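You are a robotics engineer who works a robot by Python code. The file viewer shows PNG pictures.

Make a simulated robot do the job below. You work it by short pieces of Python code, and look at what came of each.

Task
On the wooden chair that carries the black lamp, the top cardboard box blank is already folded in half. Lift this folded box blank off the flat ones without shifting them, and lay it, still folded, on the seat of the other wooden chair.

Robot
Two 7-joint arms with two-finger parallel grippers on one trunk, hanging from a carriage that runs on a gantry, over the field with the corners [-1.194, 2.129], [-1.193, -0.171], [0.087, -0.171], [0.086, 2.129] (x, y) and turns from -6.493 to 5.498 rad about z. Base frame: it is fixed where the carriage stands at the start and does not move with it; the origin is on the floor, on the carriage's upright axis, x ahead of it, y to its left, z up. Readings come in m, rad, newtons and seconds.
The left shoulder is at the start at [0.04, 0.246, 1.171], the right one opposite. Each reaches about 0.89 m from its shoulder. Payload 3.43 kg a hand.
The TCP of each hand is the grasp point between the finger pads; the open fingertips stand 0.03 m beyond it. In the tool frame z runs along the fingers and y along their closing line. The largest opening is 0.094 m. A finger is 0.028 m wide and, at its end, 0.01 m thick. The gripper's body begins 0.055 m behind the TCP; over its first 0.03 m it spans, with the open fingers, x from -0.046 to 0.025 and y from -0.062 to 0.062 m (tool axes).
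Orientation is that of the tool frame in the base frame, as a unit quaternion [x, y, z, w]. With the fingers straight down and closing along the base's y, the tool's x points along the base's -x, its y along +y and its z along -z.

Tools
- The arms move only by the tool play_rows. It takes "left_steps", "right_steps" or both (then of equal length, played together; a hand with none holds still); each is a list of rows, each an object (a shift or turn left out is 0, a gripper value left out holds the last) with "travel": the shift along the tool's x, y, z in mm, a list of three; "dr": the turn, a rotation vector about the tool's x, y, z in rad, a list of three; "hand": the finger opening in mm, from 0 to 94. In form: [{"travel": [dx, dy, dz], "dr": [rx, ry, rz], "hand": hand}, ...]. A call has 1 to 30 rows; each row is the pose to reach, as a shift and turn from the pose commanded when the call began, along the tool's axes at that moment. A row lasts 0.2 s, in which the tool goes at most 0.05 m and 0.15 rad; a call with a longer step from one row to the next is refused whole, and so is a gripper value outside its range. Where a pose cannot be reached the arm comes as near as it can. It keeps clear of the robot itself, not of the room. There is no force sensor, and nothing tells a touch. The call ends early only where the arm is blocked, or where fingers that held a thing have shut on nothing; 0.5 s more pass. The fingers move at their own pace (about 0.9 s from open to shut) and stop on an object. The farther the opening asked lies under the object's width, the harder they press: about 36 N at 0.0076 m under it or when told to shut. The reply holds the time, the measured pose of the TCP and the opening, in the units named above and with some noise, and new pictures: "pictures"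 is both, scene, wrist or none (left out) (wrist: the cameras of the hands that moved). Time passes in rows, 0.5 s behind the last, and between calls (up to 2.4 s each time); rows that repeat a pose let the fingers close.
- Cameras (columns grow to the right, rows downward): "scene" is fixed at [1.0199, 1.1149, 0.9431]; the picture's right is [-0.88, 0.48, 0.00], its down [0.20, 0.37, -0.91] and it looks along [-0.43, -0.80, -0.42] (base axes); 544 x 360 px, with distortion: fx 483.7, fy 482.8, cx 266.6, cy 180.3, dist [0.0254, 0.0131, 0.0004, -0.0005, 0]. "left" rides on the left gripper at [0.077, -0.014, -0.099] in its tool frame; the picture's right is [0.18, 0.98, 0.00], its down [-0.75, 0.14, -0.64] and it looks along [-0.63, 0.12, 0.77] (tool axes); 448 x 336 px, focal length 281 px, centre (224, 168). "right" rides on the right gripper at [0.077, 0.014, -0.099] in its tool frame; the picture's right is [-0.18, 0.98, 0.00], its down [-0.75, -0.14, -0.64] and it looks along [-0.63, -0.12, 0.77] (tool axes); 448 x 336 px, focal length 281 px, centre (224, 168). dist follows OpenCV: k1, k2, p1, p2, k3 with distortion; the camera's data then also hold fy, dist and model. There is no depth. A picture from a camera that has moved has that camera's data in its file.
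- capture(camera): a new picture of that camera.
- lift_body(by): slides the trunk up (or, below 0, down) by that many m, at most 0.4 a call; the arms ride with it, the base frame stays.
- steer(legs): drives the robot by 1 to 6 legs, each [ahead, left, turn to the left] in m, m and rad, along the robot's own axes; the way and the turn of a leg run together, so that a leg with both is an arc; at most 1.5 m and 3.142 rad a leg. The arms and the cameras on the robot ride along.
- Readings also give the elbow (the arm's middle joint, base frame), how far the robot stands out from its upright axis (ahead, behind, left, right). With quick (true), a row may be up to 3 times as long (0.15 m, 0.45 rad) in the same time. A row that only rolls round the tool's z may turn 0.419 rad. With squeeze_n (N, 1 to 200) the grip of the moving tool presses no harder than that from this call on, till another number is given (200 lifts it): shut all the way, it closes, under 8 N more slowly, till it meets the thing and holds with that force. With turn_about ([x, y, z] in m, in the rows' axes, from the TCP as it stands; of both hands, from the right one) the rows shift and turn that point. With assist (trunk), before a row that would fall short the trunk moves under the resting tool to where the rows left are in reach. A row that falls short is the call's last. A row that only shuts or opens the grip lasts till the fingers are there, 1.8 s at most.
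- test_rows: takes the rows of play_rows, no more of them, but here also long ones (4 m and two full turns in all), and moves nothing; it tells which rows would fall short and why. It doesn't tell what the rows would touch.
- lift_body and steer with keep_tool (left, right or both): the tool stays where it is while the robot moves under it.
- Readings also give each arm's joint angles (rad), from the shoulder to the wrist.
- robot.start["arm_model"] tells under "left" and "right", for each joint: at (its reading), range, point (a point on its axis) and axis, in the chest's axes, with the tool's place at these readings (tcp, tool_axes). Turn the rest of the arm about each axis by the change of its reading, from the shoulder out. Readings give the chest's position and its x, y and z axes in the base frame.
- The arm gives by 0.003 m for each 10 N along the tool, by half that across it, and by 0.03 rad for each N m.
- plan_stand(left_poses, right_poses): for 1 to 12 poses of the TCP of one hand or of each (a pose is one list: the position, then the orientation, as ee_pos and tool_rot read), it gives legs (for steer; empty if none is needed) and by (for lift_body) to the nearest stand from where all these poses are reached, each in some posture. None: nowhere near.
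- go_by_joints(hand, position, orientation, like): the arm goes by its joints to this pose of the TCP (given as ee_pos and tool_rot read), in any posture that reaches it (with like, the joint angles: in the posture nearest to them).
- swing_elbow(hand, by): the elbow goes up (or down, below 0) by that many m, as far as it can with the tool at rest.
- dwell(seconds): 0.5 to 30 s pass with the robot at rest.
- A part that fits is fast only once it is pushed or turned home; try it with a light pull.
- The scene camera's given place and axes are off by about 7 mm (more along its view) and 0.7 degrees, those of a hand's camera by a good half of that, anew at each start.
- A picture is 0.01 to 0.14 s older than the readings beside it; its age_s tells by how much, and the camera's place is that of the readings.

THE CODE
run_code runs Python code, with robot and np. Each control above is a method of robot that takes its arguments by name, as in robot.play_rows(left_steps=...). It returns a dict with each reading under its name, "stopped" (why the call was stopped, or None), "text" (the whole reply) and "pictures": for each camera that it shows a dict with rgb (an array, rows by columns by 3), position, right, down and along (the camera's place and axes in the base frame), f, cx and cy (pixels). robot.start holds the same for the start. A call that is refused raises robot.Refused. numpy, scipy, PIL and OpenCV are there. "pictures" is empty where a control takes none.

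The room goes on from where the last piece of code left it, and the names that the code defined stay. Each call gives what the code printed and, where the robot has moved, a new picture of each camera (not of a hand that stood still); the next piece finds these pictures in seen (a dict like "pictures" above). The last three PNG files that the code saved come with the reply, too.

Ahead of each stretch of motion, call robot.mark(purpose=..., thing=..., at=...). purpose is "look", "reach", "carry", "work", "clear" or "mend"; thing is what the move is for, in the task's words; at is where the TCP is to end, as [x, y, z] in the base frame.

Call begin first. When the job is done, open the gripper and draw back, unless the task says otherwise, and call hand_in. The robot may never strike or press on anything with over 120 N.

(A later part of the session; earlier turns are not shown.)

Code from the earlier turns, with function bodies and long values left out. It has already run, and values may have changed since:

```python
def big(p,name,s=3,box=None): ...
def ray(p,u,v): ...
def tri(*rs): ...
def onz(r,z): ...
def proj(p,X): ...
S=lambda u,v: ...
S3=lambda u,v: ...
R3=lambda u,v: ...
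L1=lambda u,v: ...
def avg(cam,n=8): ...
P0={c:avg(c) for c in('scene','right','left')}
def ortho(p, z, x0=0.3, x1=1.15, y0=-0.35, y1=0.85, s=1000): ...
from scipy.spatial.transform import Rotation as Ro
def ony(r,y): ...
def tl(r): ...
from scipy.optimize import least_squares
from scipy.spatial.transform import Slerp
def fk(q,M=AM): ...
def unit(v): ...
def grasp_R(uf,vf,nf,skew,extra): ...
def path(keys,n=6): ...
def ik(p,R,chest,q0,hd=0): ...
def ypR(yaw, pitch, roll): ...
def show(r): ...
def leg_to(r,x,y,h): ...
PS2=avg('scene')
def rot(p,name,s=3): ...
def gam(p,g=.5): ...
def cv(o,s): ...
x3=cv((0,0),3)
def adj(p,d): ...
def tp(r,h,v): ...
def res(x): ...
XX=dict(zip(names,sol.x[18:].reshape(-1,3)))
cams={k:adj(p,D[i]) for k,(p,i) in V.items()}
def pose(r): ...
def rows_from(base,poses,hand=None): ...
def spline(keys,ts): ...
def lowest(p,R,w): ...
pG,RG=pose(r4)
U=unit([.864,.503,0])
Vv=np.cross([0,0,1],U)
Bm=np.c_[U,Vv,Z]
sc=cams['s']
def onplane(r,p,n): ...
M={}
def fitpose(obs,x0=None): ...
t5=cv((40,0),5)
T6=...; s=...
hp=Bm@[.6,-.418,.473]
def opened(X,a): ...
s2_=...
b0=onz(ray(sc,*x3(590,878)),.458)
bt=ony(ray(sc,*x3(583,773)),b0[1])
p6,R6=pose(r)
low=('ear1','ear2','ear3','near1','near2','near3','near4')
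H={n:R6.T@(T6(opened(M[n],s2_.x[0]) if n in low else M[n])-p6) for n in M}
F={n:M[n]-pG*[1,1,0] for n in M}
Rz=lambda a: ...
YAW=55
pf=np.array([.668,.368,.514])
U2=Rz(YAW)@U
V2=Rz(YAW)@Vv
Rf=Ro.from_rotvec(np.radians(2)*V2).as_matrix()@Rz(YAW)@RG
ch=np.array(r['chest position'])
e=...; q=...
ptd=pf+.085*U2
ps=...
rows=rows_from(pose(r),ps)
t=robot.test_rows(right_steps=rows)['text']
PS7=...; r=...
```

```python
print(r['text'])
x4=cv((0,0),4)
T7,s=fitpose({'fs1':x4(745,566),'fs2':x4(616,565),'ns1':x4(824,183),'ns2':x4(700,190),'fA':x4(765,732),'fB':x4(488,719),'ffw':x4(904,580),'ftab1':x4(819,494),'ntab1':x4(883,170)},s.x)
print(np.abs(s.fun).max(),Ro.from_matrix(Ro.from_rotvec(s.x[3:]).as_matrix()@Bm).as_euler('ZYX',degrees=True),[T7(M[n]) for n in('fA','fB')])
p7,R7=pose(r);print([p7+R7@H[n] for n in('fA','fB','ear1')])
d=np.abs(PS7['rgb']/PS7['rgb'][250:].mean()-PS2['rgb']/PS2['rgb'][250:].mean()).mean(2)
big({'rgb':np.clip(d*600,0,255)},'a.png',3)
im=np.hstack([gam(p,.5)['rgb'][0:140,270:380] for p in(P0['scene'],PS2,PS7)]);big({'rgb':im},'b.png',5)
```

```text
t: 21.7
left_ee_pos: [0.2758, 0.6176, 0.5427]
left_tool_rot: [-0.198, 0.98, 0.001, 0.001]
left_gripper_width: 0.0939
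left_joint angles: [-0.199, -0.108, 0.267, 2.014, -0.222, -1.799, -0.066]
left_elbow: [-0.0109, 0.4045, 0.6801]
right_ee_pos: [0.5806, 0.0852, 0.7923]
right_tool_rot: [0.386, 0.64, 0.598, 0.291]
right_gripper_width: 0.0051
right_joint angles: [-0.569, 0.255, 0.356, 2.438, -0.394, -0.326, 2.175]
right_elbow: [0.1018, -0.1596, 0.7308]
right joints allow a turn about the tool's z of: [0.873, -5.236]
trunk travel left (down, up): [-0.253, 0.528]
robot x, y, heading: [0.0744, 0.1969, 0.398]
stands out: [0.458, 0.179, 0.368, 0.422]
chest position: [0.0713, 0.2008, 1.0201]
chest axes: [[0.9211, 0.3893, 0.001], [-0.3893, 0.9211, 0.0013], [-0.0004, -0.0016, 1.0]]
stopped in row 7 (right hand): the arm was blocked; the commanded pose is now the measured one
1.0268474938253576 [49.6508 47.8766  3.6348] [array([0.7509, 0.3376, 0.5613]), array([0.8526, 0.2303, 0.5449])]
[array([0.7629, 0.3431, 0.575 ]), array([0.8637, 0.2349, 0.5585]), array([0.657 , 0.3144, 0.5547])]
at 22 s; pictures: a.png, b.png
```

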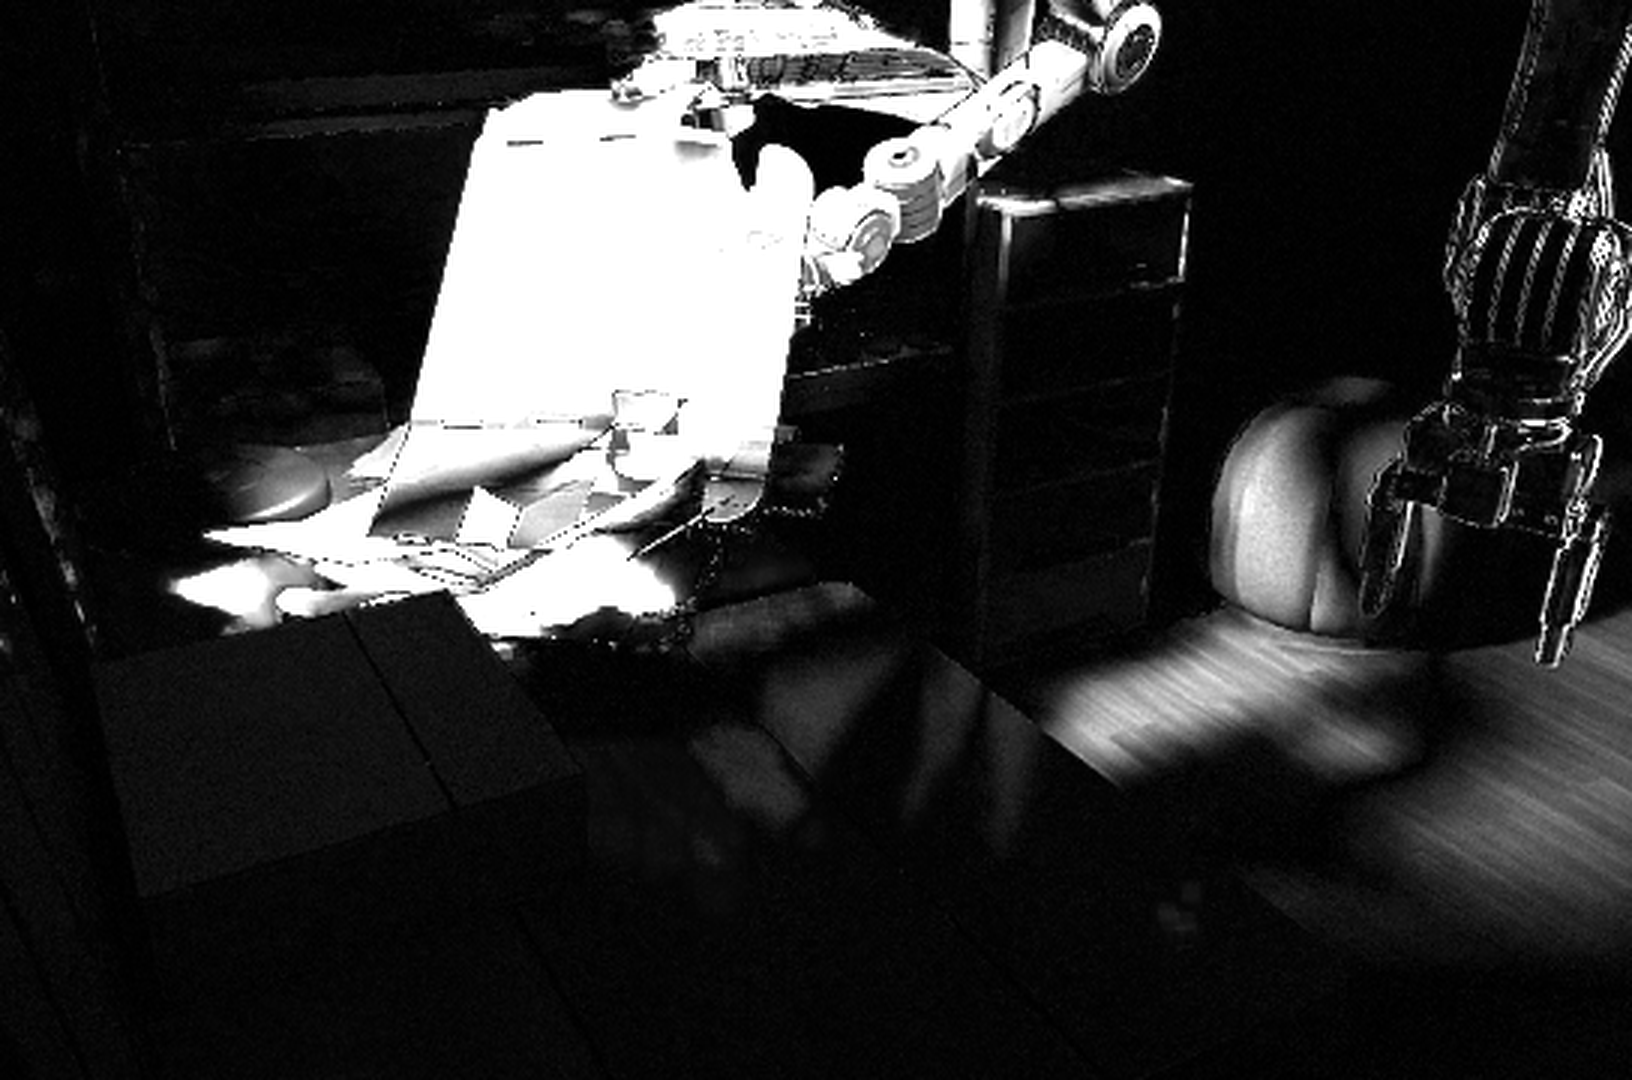

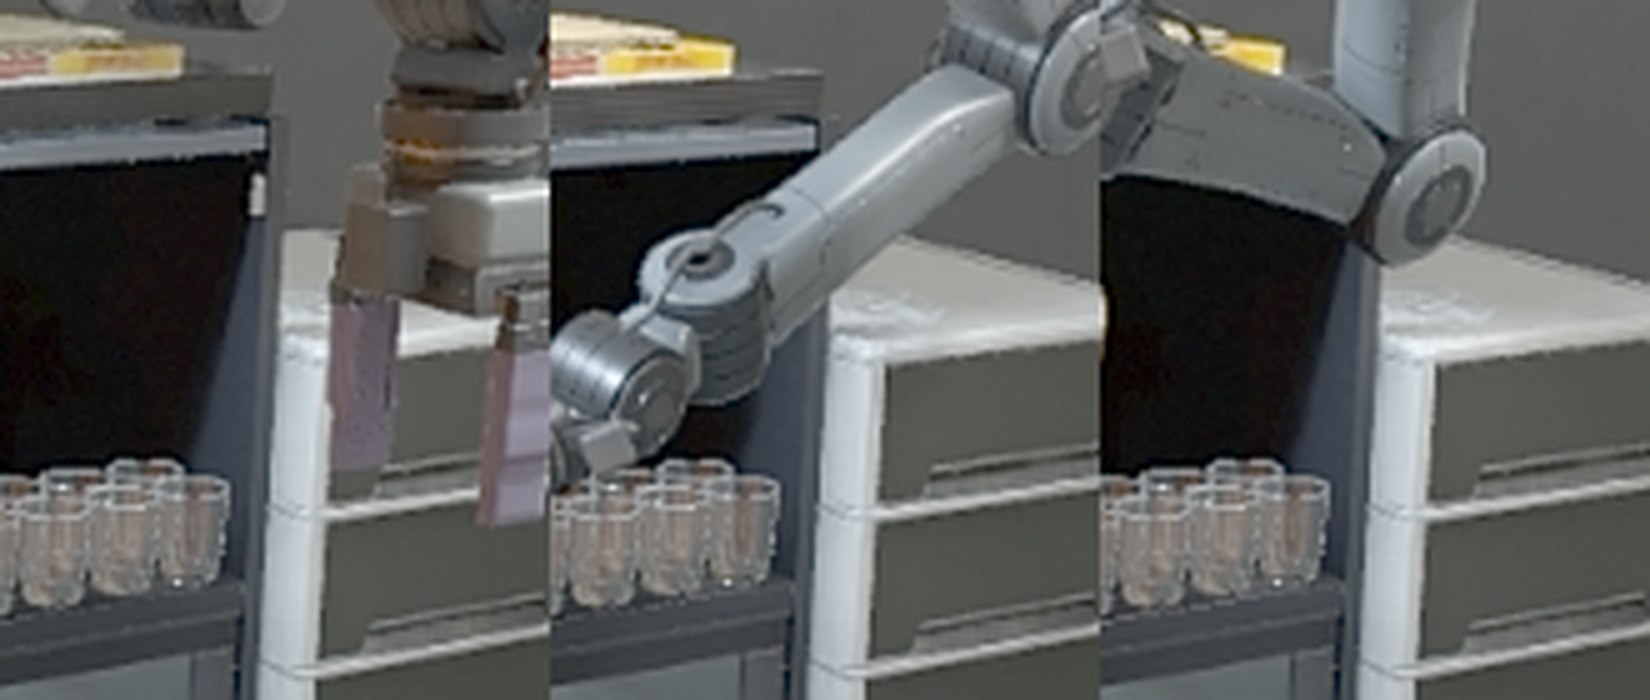

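```python
robot.mark(purpose='mend',thing='folded box blank',at=[float(v) for v in p7+[-.004,.15,0]])
r=robot.steer(legs=[leg_to(r,.070,.347,.398)]);print(r['text']);r8=r
PS8=avg('scene');big(PS8,'b.png',4,(0,0,460,360))
```

```text
t: 23.6
left_ee_pos: [0.2718, 0.7629, 0.543]
left_tool_rot: [-0.199, 0.98, -0.001, 0.001]
left_gripper_width: 0.0939
left_joint angles: [-0.199, -0.108, 0.267, 2.014, -0.222, -1.799, -0.068]
left_elbow: [-0.016, 0.5499, 0.6805]
right_ee_pos: [0.5767, 0.2313, 0.7922]
right_tool_rot: [0.385, 0.639, 0.598, 0.292]
right_gripper_width: 0.0051
right_joint angles: [-0.569, 0.255, 0.356, 2.438, -0.393, -0.326, 2.175]
right_elbow: [0.0997, -0.0125, 0.7323]
trunk travel left (down, up): [-0.253, 0.528]
robot x, y, heading: [0.0673, 0.3476, 0.404]
stands out: [0.456, 0.181, 0.364, 0.425]
chest position: [0.0682, 0.3473, 1.02]
chest axes: [[0.9211, 0.3893, -0.0003], [-0.3893, 0.9211, -0.0006], [0.0, 0.0007, 1.0]]
at 24 s; pictures: scene, right, left, b.png
```

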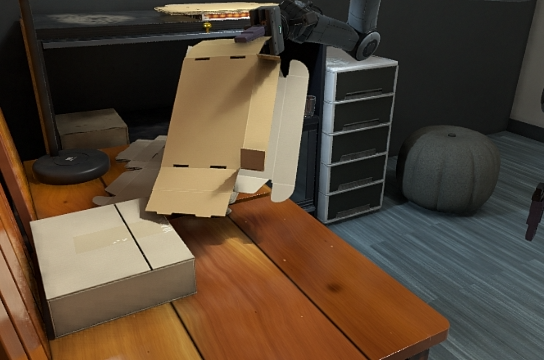

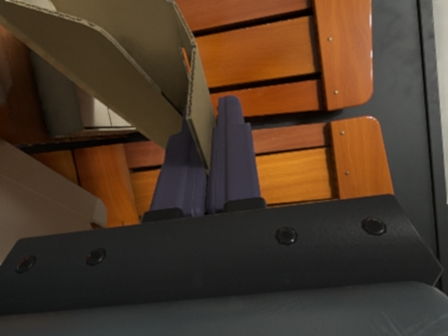

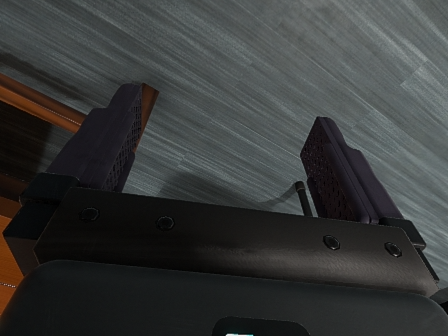

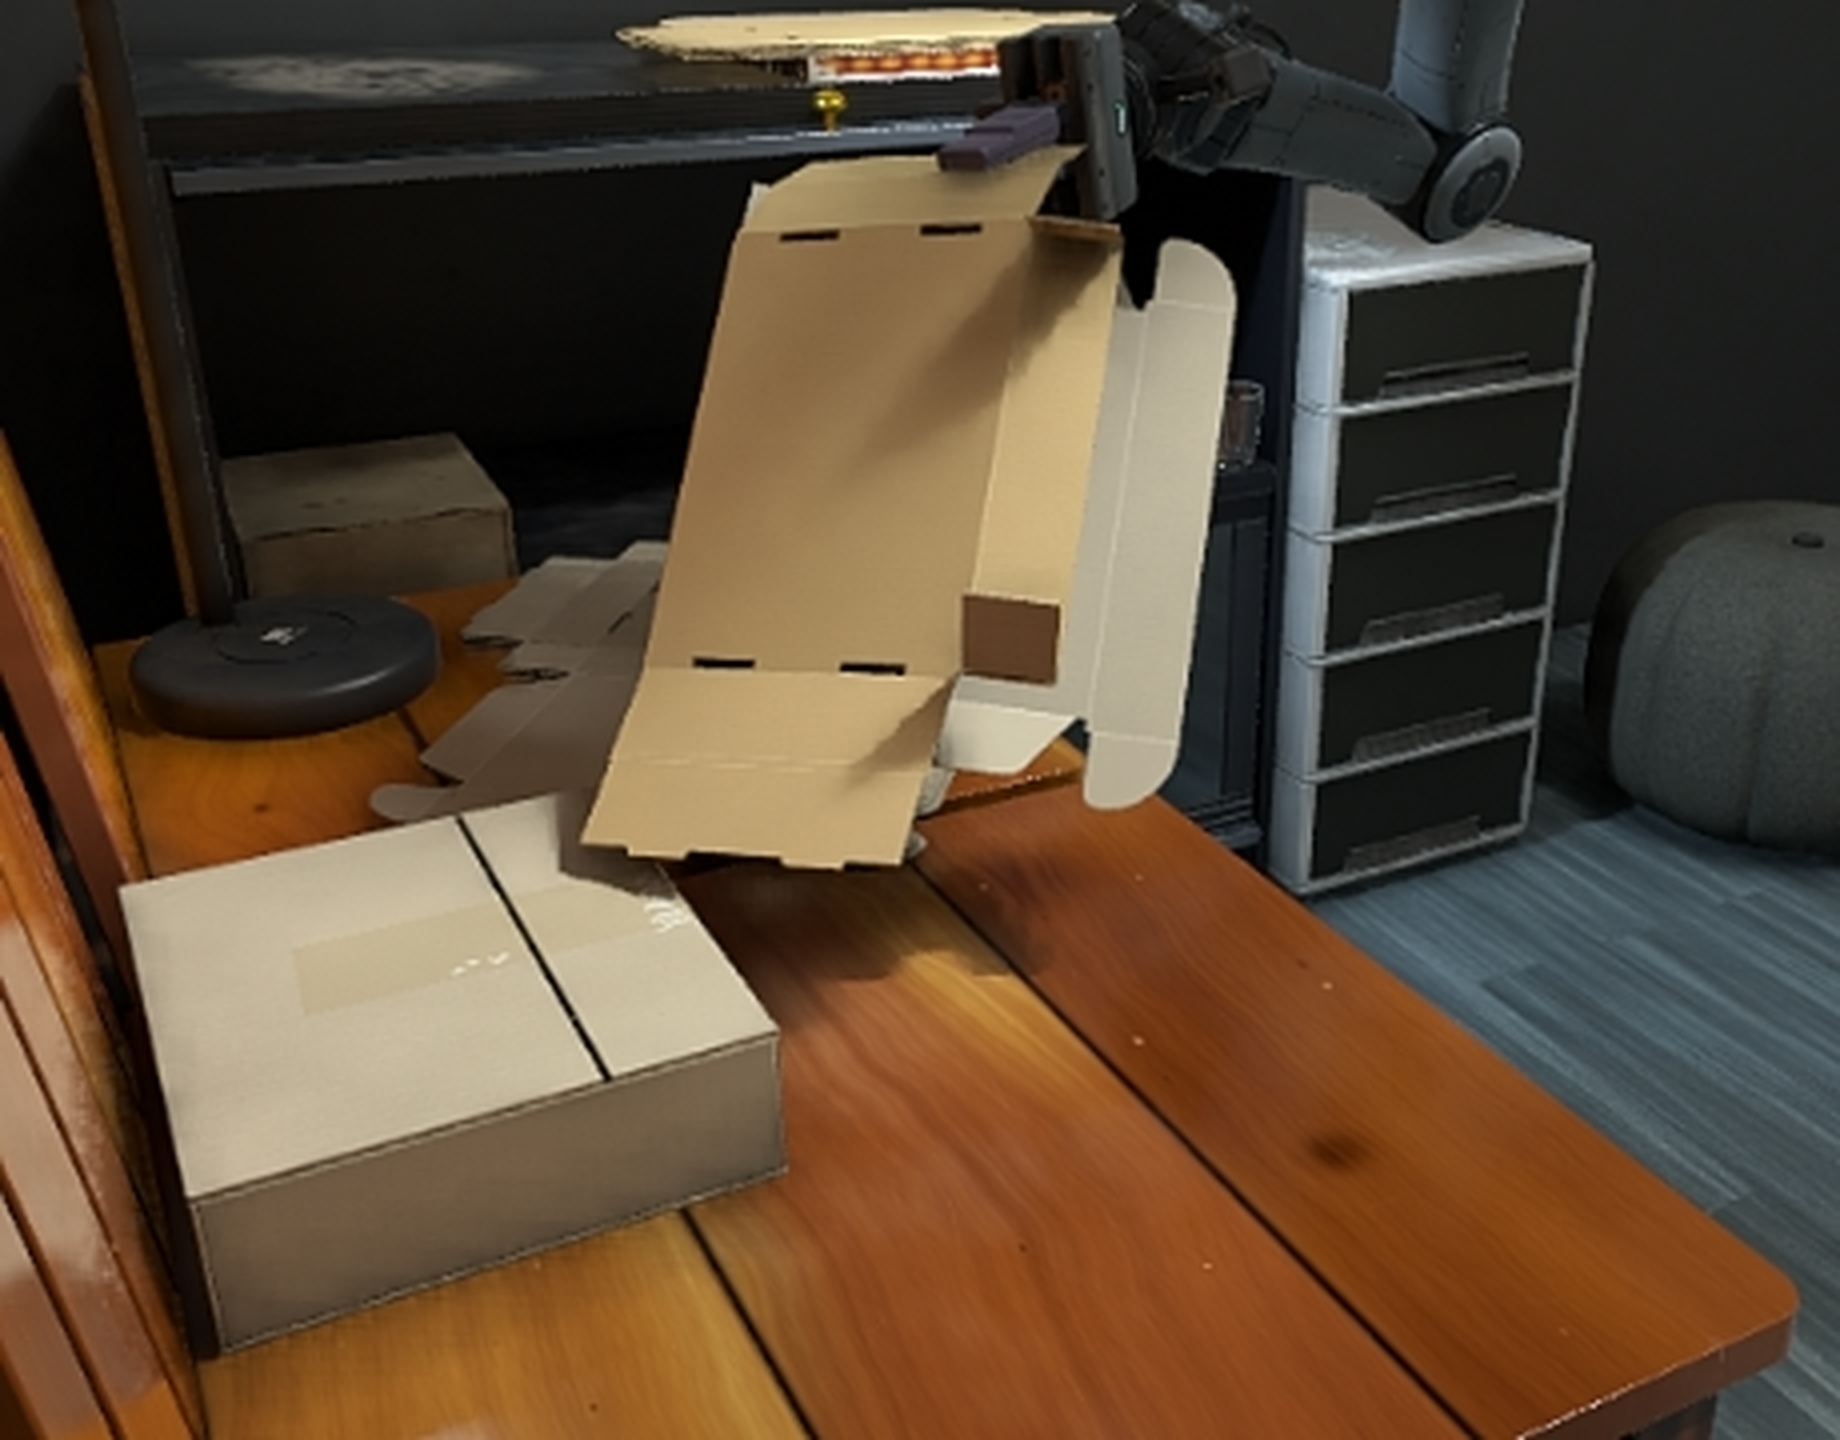

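```python
T8,s=fitpose({'fs1':x4(872,668),'fs2':x4(723,663),'ns1':x4(951,230),'ns2':x4(809,235),'fA':x4(903,863),'fB':x4(581,843),'ffw':x4(1055,684),'ftab1':x4(962,595),'ntab1':x4(1029,217)},s.x)
print(np.abs(s.fun).max(),Ro.from_matrix(Ro.from_rotvec(s.x[3:]).as_matrix()@Bm).as_euler('ZYX',degrees=True),[T8(M[n]) for n in('fA','fB')])
s2_=least_squares(lambda a:np.concatenate([proj(sc,T8(opened(M[n],a[0])))[0]-x4(*uv) for n,uv in{'near3':(1234,311),'near4':(1150,303),'ear3':(1178,741)}.items()]),[0.]);print(np.degrees(s2_.x),s2_.fun)
p8,R8=pose(r)
H={n:R8.T@(T8(opened(M[n],s2_.x[0]) if n in low else M[n])-p8) for n in M}
ptd=pf+.095*U2;ptd[2]=.73
Rtd=Rz(YAW)@R6
ps=spline([(p8,R8),(np.array([.615,.32,.792]),Rz(38)@R6),(ptd,Rtd)],[0,7,15])
for p,R in ps: print(p,'fB',p+R@H['fB'],'fA',p+R@H['fA'],'ear',p+R@H['ear1'])
rows=rows_from(pose(r),ps)
print(robot.test_rows(right_steps=rows+rows_from(pose(r),path([(ptd,Rtd),(pf,Rf)])+[(pf-.08*Rf[:,2],Rf),(pf-.1*Rf[:,2]+[-.06,0,.1],Rz(-15)@Rf)]))['text'])
ch=np.array(r['chest position']);q=np.array(r['right_joint angles'])
for p,R in ps+path([ps[-1],(pf,Rf)]): q,e,pts=ik(p,R,ch,q,.398)
print(q,e)
```

```text
1.3234594299086666 [49.5351 48.1311  3.6305] [array([0.7466, 0.4827, 0.5604]), array([0.8481, 0.3752, 0.544 ])]
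[14.1035] [ 0.5777  1.8713  2.2108  0.5165  2.6227 -1.926 ]
[0.578  0.2344 0.7922] fB [0.8465 0.3836 0.544 ] fA [0.7429 0.4891 0.5603] ear [0.6321 0.4459 0.5365]
[0.5817 0.2429 0.7922] fB [0.8419 0.4058 0.5439] fA [0.7328 0.5057 0.56  ] ear [0.6245 0.4567 0.5362]
[0.5871 0.2554 0.7922] fB [0.8344 0.4372 0.5437] fA [0.718  0.5286 0.5596] ear [0.6137 0.4714 0.5359]
[0.5937 0.2706 0.7921] fB [0.8241 0.4731 0.5434] fA [0.7002 0.5539 0.5592] ear [0.6014 0.4877 0.5355]
[0.6009 0.2874 0.7921] fB [0.8124 0.5093 0.5431] fA [0.6817 0.5786 0.5587] ear [0.5892 0.5039 0.5351]
[0.6082 0.3042 0.7921] fB [0.8012 0.5422 0.5429] fA [0.6653 0.6008 0.5584] ear [0.5792 0.5188 0.5348]
[0.615 0.32  0.792] fB [0.7931 0.5692 0.5427] fA [0.6539 0.6194 0.5582] ear [0.5729 0.5323 0.5346]
[0.6225 0.3374 0.7893] fB [0.788  0.5951 0.54  ] fA [0.6465 0.6384 0.5555] ear [0.57   0.5474 0.5319]
[0.6317 0.3589 0.7822] fB [0.7839 0.6247 0.533 ] fA [0.6403 0.6607 0.5484] ear [0.5685 0.5659 0.5249]
[0.6417 0.3824 0.7723] fB [0.7805 0.6555 0.5231] fA [0.6354 0.6843 0.5385] ear [0.5684 0.586  0.515 ]
[0.6518 0.4061 0.7609] fB [0.7779 0.6853 0.5117] fA [0.6315 0.7073 0.5271] ear [0.5691 0.6061 0.5036]
[0.6611 0.4279 0.7496] fB [0.7758 0.7119 0.5003] fA [0.6287 0.7281 0.5157] ear [0.5705 0.6244 0.4922]
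[0.6688 0.4459 0.7397] fB [0.7745 0.7334 0.4904] fA [0.6269 0.7449 0.5058] ear [0.572  0.6395 0.4823]
[0.674  0.4582 0.7327] fB [0.7736 0.7478 0.4834] fA [0.6259 0.7562 0.4988] ear [0.5732 0.6496 0.4753]
[0.6759 0.4627 0.73  ] fB [0.7734 0.7531 0.4807] fA [0.6256 0.7604 0.4962] ear [0.5736 0.6534 0.4726]
every row is in reach
[ 0.359   0.0668  0.6273  0.8194 -1.3327 -0.4296  1.1561] 5.9549418528091594e-05
at 24 s; pictures: scene
```

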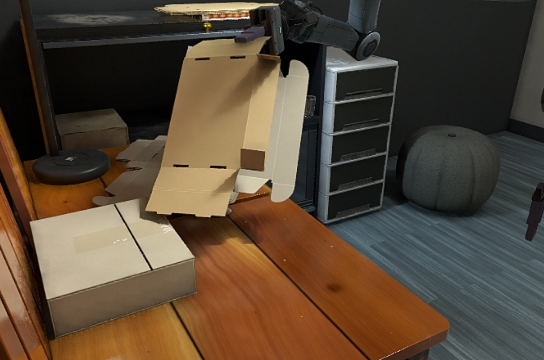

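```python
def lay(s_,z,k): 
    p=pf+s_*U2;p[2]=z;return p,Slerp([0,1],Ro.from_matrix([Rtd,Rf]))(k).as_matrix()
keys=[(p8,R8),(np.array([.615,.32,.792]),Rz(38)@R6),lay(.122,.74,0),lay(.112,.712,0.),lay(.078,.688,.15),lay(.04,.648,.4),lay(.010,.595,.7)]
ps=spline(keys,[0,7,15,18,20,23,27])
rows=rows_from(pose(r),ps);t=robot.test_rows(right_steps=rows)['text'];print(t)
if 'every row' in t:
    robot.mark(purpose='carry',thing='folded box blank',at=[float(v) for v in keys[-1][0]])
    r=robot.play_rows(right_steps=rows);show(r);r9=r
    PR9=avg('right');PS9=avg('scene');big(PS9,'b.png',4,(0,0,460,360))
```

```text
every row is in reach
stopped None
t 29.3
right_ee_pos [0.669, 0.3798, 0.5963]
right_tool_rot [0.119, 0.785, 0.605, 0.054]
right_gripper_width 0.0051
right_joint angles [0.211, 0.541, -0.251, 1.347, -0.81, 0.232, 1.941]
right_elbow [0.3476, 0.0181, 0.7394]
left_ee_pos [0.2719, 0.7639, 0.5431]
robot x, y, heading [0.0673, 0.3478, 0.404]
chest position [0.0676, 0.3489, 1.0199]
at 29 s; pictures: scene, right, b.png
```

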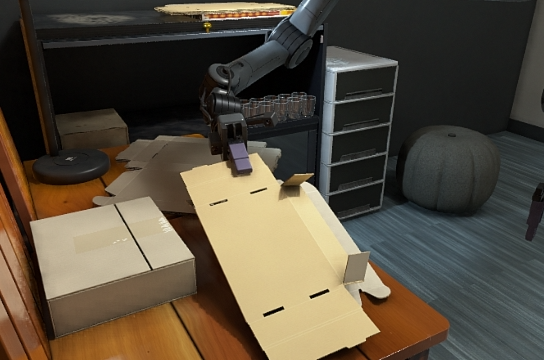

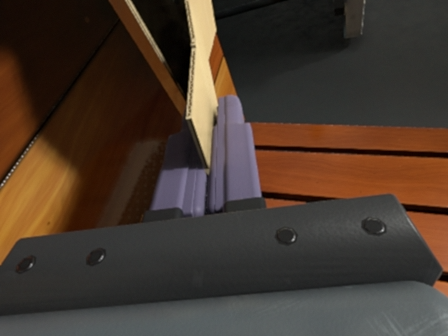

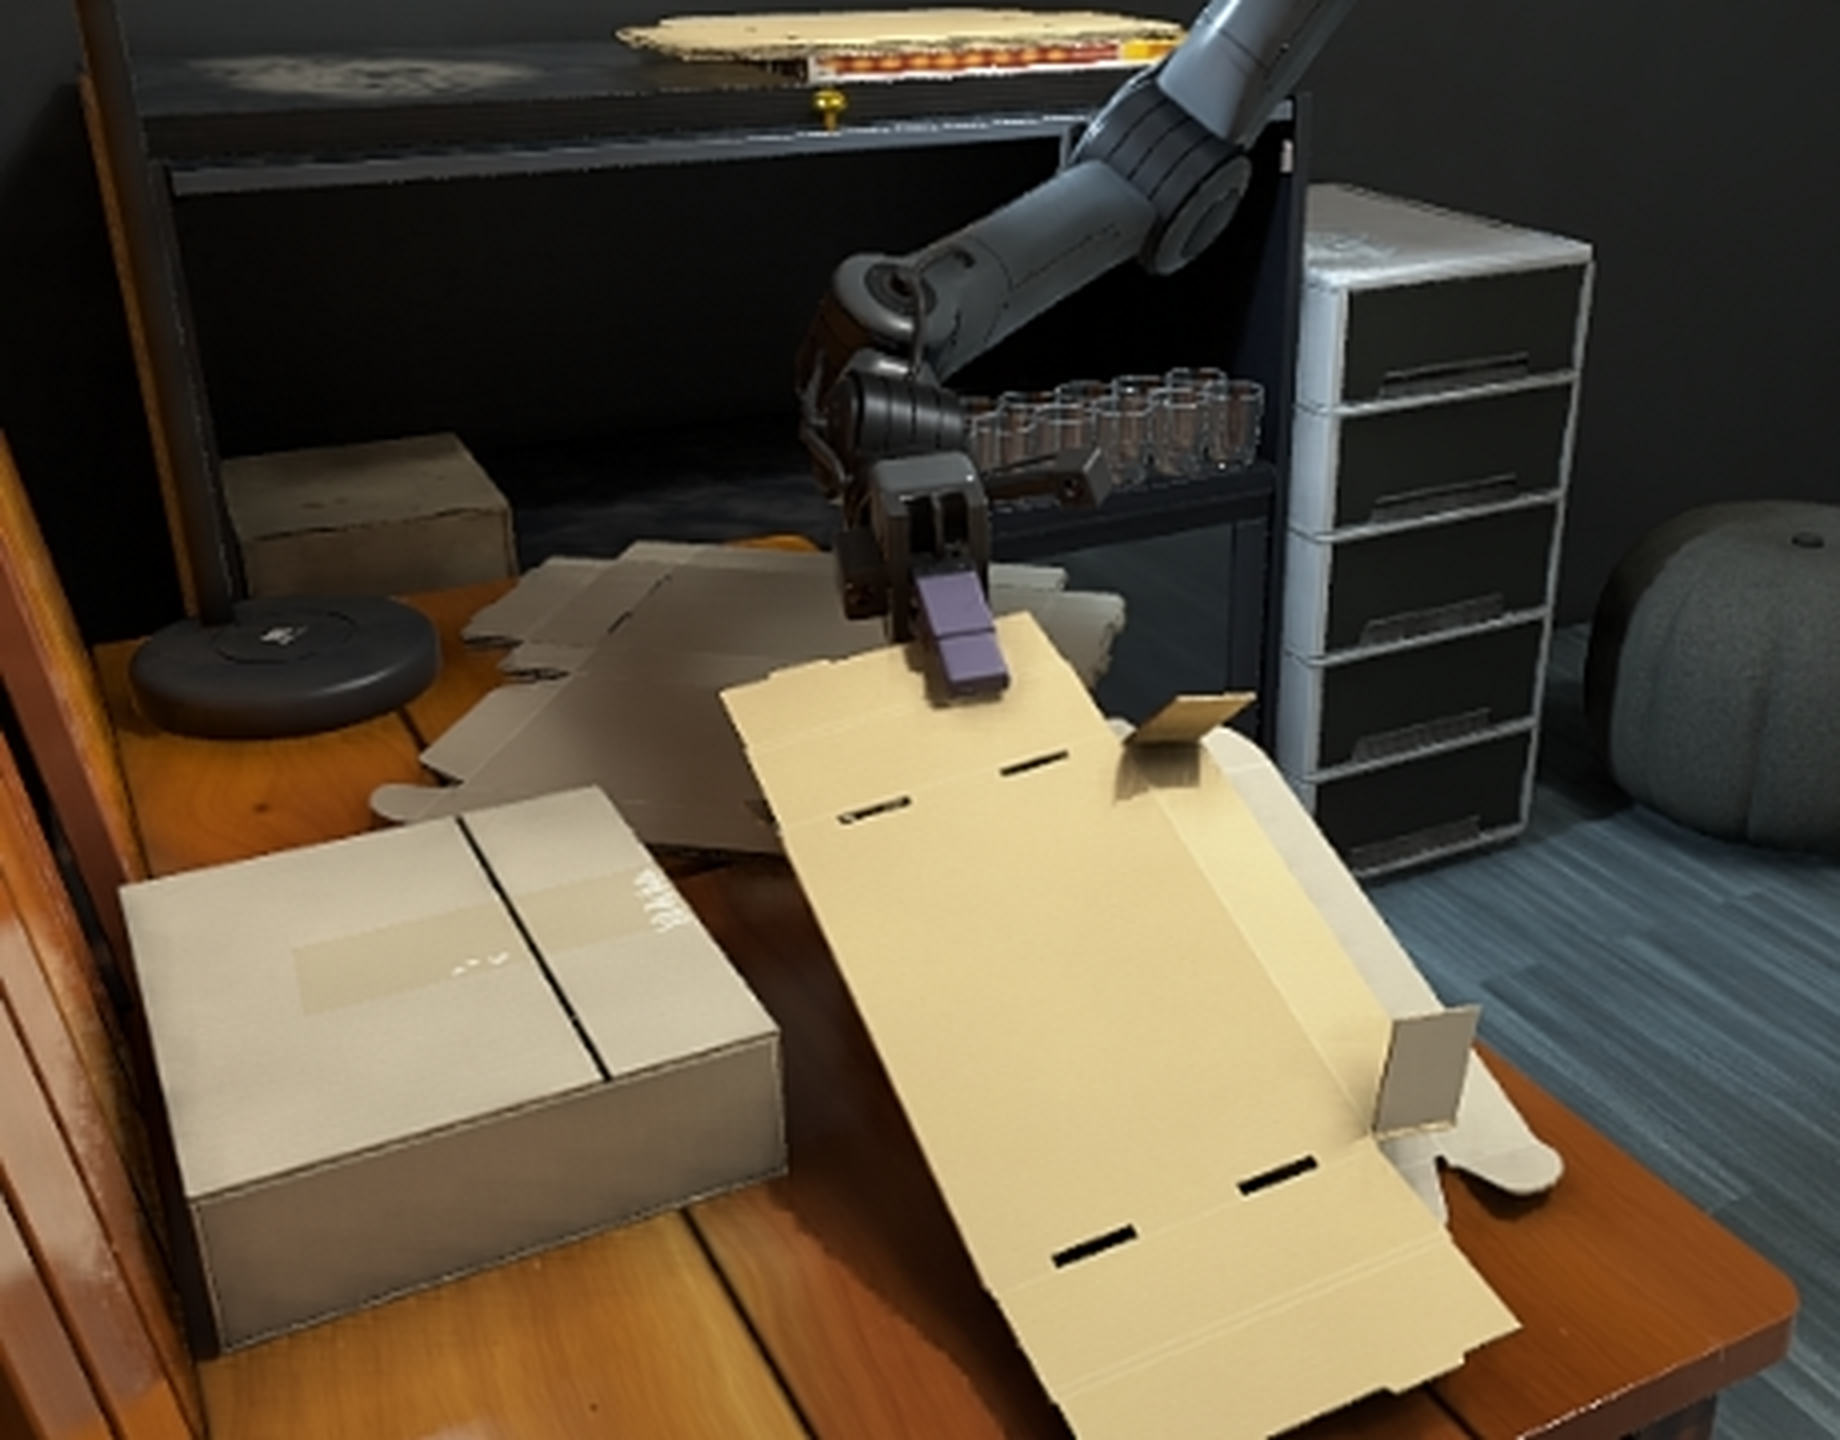

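```python
x0=np.r_[np.array([.667,.45,.56])-M['ns1'],Ro.from_matrix(Rz(55)@Ro.from_rotvec(.35*Vv).as_matrix()).as_rotvec()]
T9,s=fitpose({'fs1':x4(1278,1176),'fs2':x4(1095,1246),'ns1':x4(1035,763),'ns2':x4(875,810),'fA':x4(1521,1326),'ffw':x4(1454,1128),'ftab1':x4(1393,1019),'ntab1':x4(1177,696)},x0)
print(np.abs(s.fun).max(),Ro.from_matrix(Ro.from_rotvec(s.x[3:]).as_matrix()@Bm).as_euler('ZYX',degrees=True),[T9(M[n]) for n in('fA','fB','ear1','near3')],'fold',T9(Bm@[.62,-.421,.47]))
p9,R9=pose(r)
pend=pf-.010*U2
if T9(Bm@[.62,-.421,.47])[0]<.806:
    robot.mark(purpose='carry',thing='folded box blank',at=[float(v) for v in pend])
    r=robot.play_rows(right_steps=rows_from(pose(r),spline([(p9,R9),(pend,Rf)],[0,7])));show(r);r10=r
    PR10=avg('right');PS10=avg('scene');big(PS10,'b.png',4,(0,0,460,360));big(gam(PR10,.5),'a.png',3)
```

```text
2.3582752700461924 [88.0223 21.1117  2.1503] [array([0.6429, 0.7511, 0.4896]), array([0.7902, 0.7406, 0.4714]), array([0.5796, 0.6899, 0.4683]), array([0.5354, 0.4509, 0.5636])] fold [0.7887 0.5238 0.5215]
stopped None
t 31.0
right_ee_pos [0.6654, 0.3573, 0.5116]
right_tool_rot [0.122, 0.805, 0.578, 0.053]
right_gripper_width 0.0051
right_joint angles [0.272, 0.518, -0.353, 1.066, -0.798, 0.335, 1.78]
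right_elbow [0.3636, 0.0349, 0.7395]
left_ee_pos [0.2719, 0.7639, 0.5431]
robot x, y, heading [0.0673, 0.3478, 0.404]
chest position [0.0676, 0.3488, 1.0199]
at 31 s; pictures: scene, right, b.png, a.png
```

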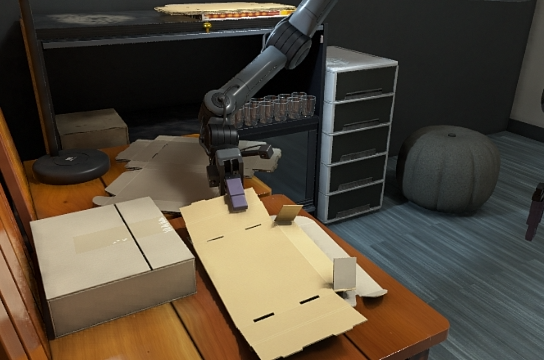

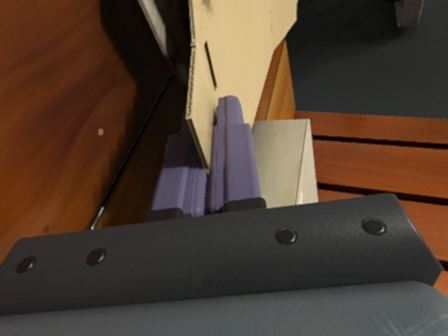

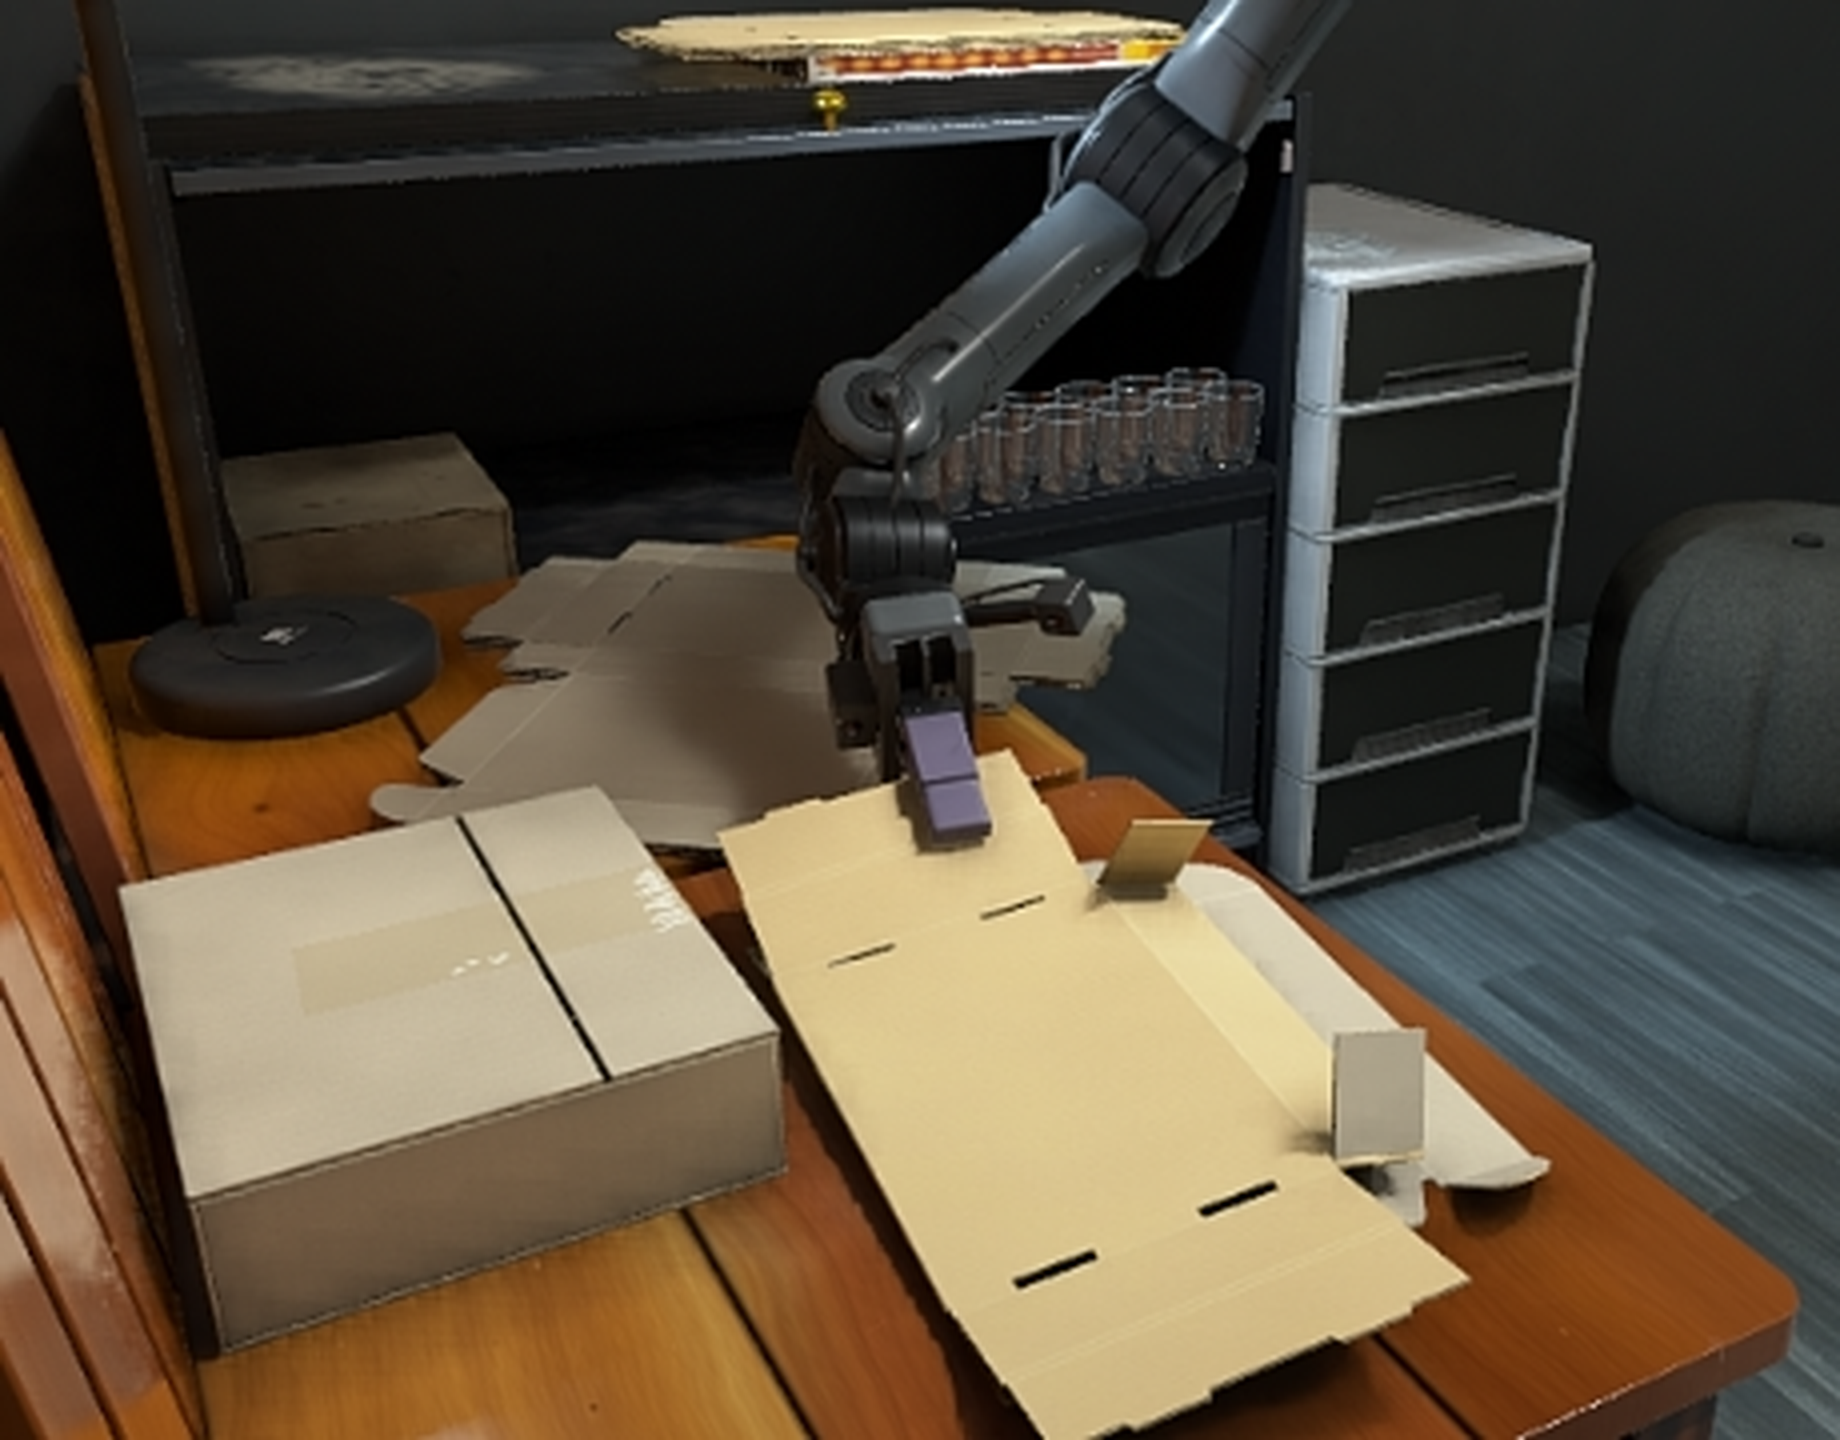

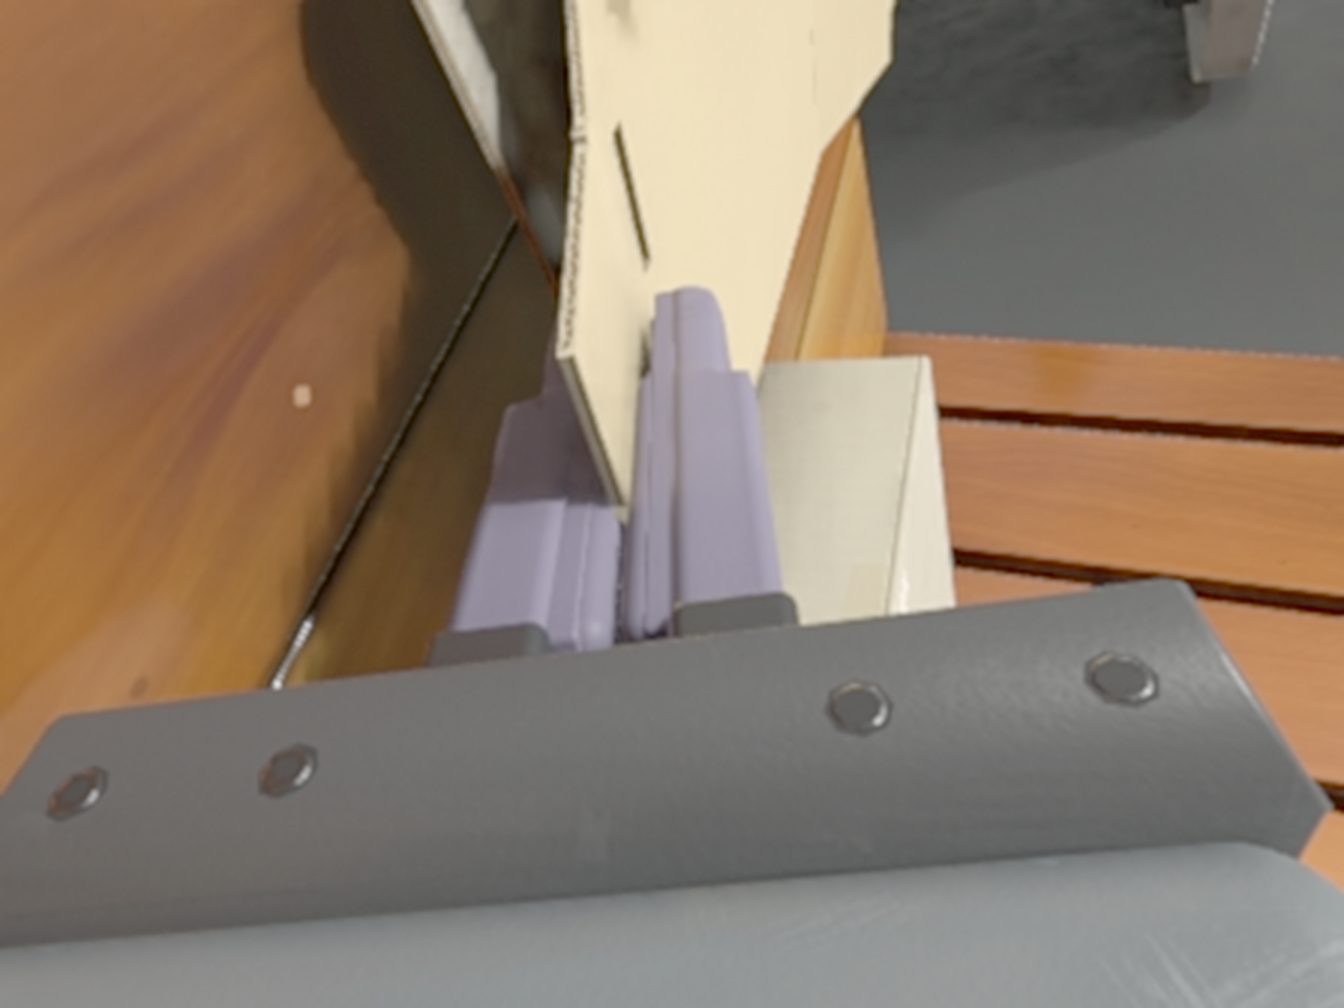

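```python
p10,R10=pose(r)
robot.mark(purpose='clear',thing='folded box blank',at=[float(v) for v in p10])
r=robot.play_rows(right_steps=[{'hand':54}]);show(r);r11=r
PR11=avg('right');PS11=avg('scene');big(PS11,'b.png',4,(0,0,460,360));big(gam(PR11,.5),'a.png',3)
```

```text
stopped None
t 32.0
right_ee_pos [0.6653, 0.3574, 0.5117]
right_tool_rot [0.122, 0.805, 0.578, 0.053]
right_gripper_width 0.0539
right_joint angles [0.271, 0.518, -0.353, 1.068, -0.798, 0.333, 1.78]
right_elbow [0.3636, 0.0349, 0.7395]
left_ee_pos [0.272, 0.7638, 0.5431]
robot x, y, heading [0.0673, 0.3478, 0.404]
chest position [0.0676, 0.3488, 1.0199]
at 32 s; pictures: scene, right, b.png, a.png
```

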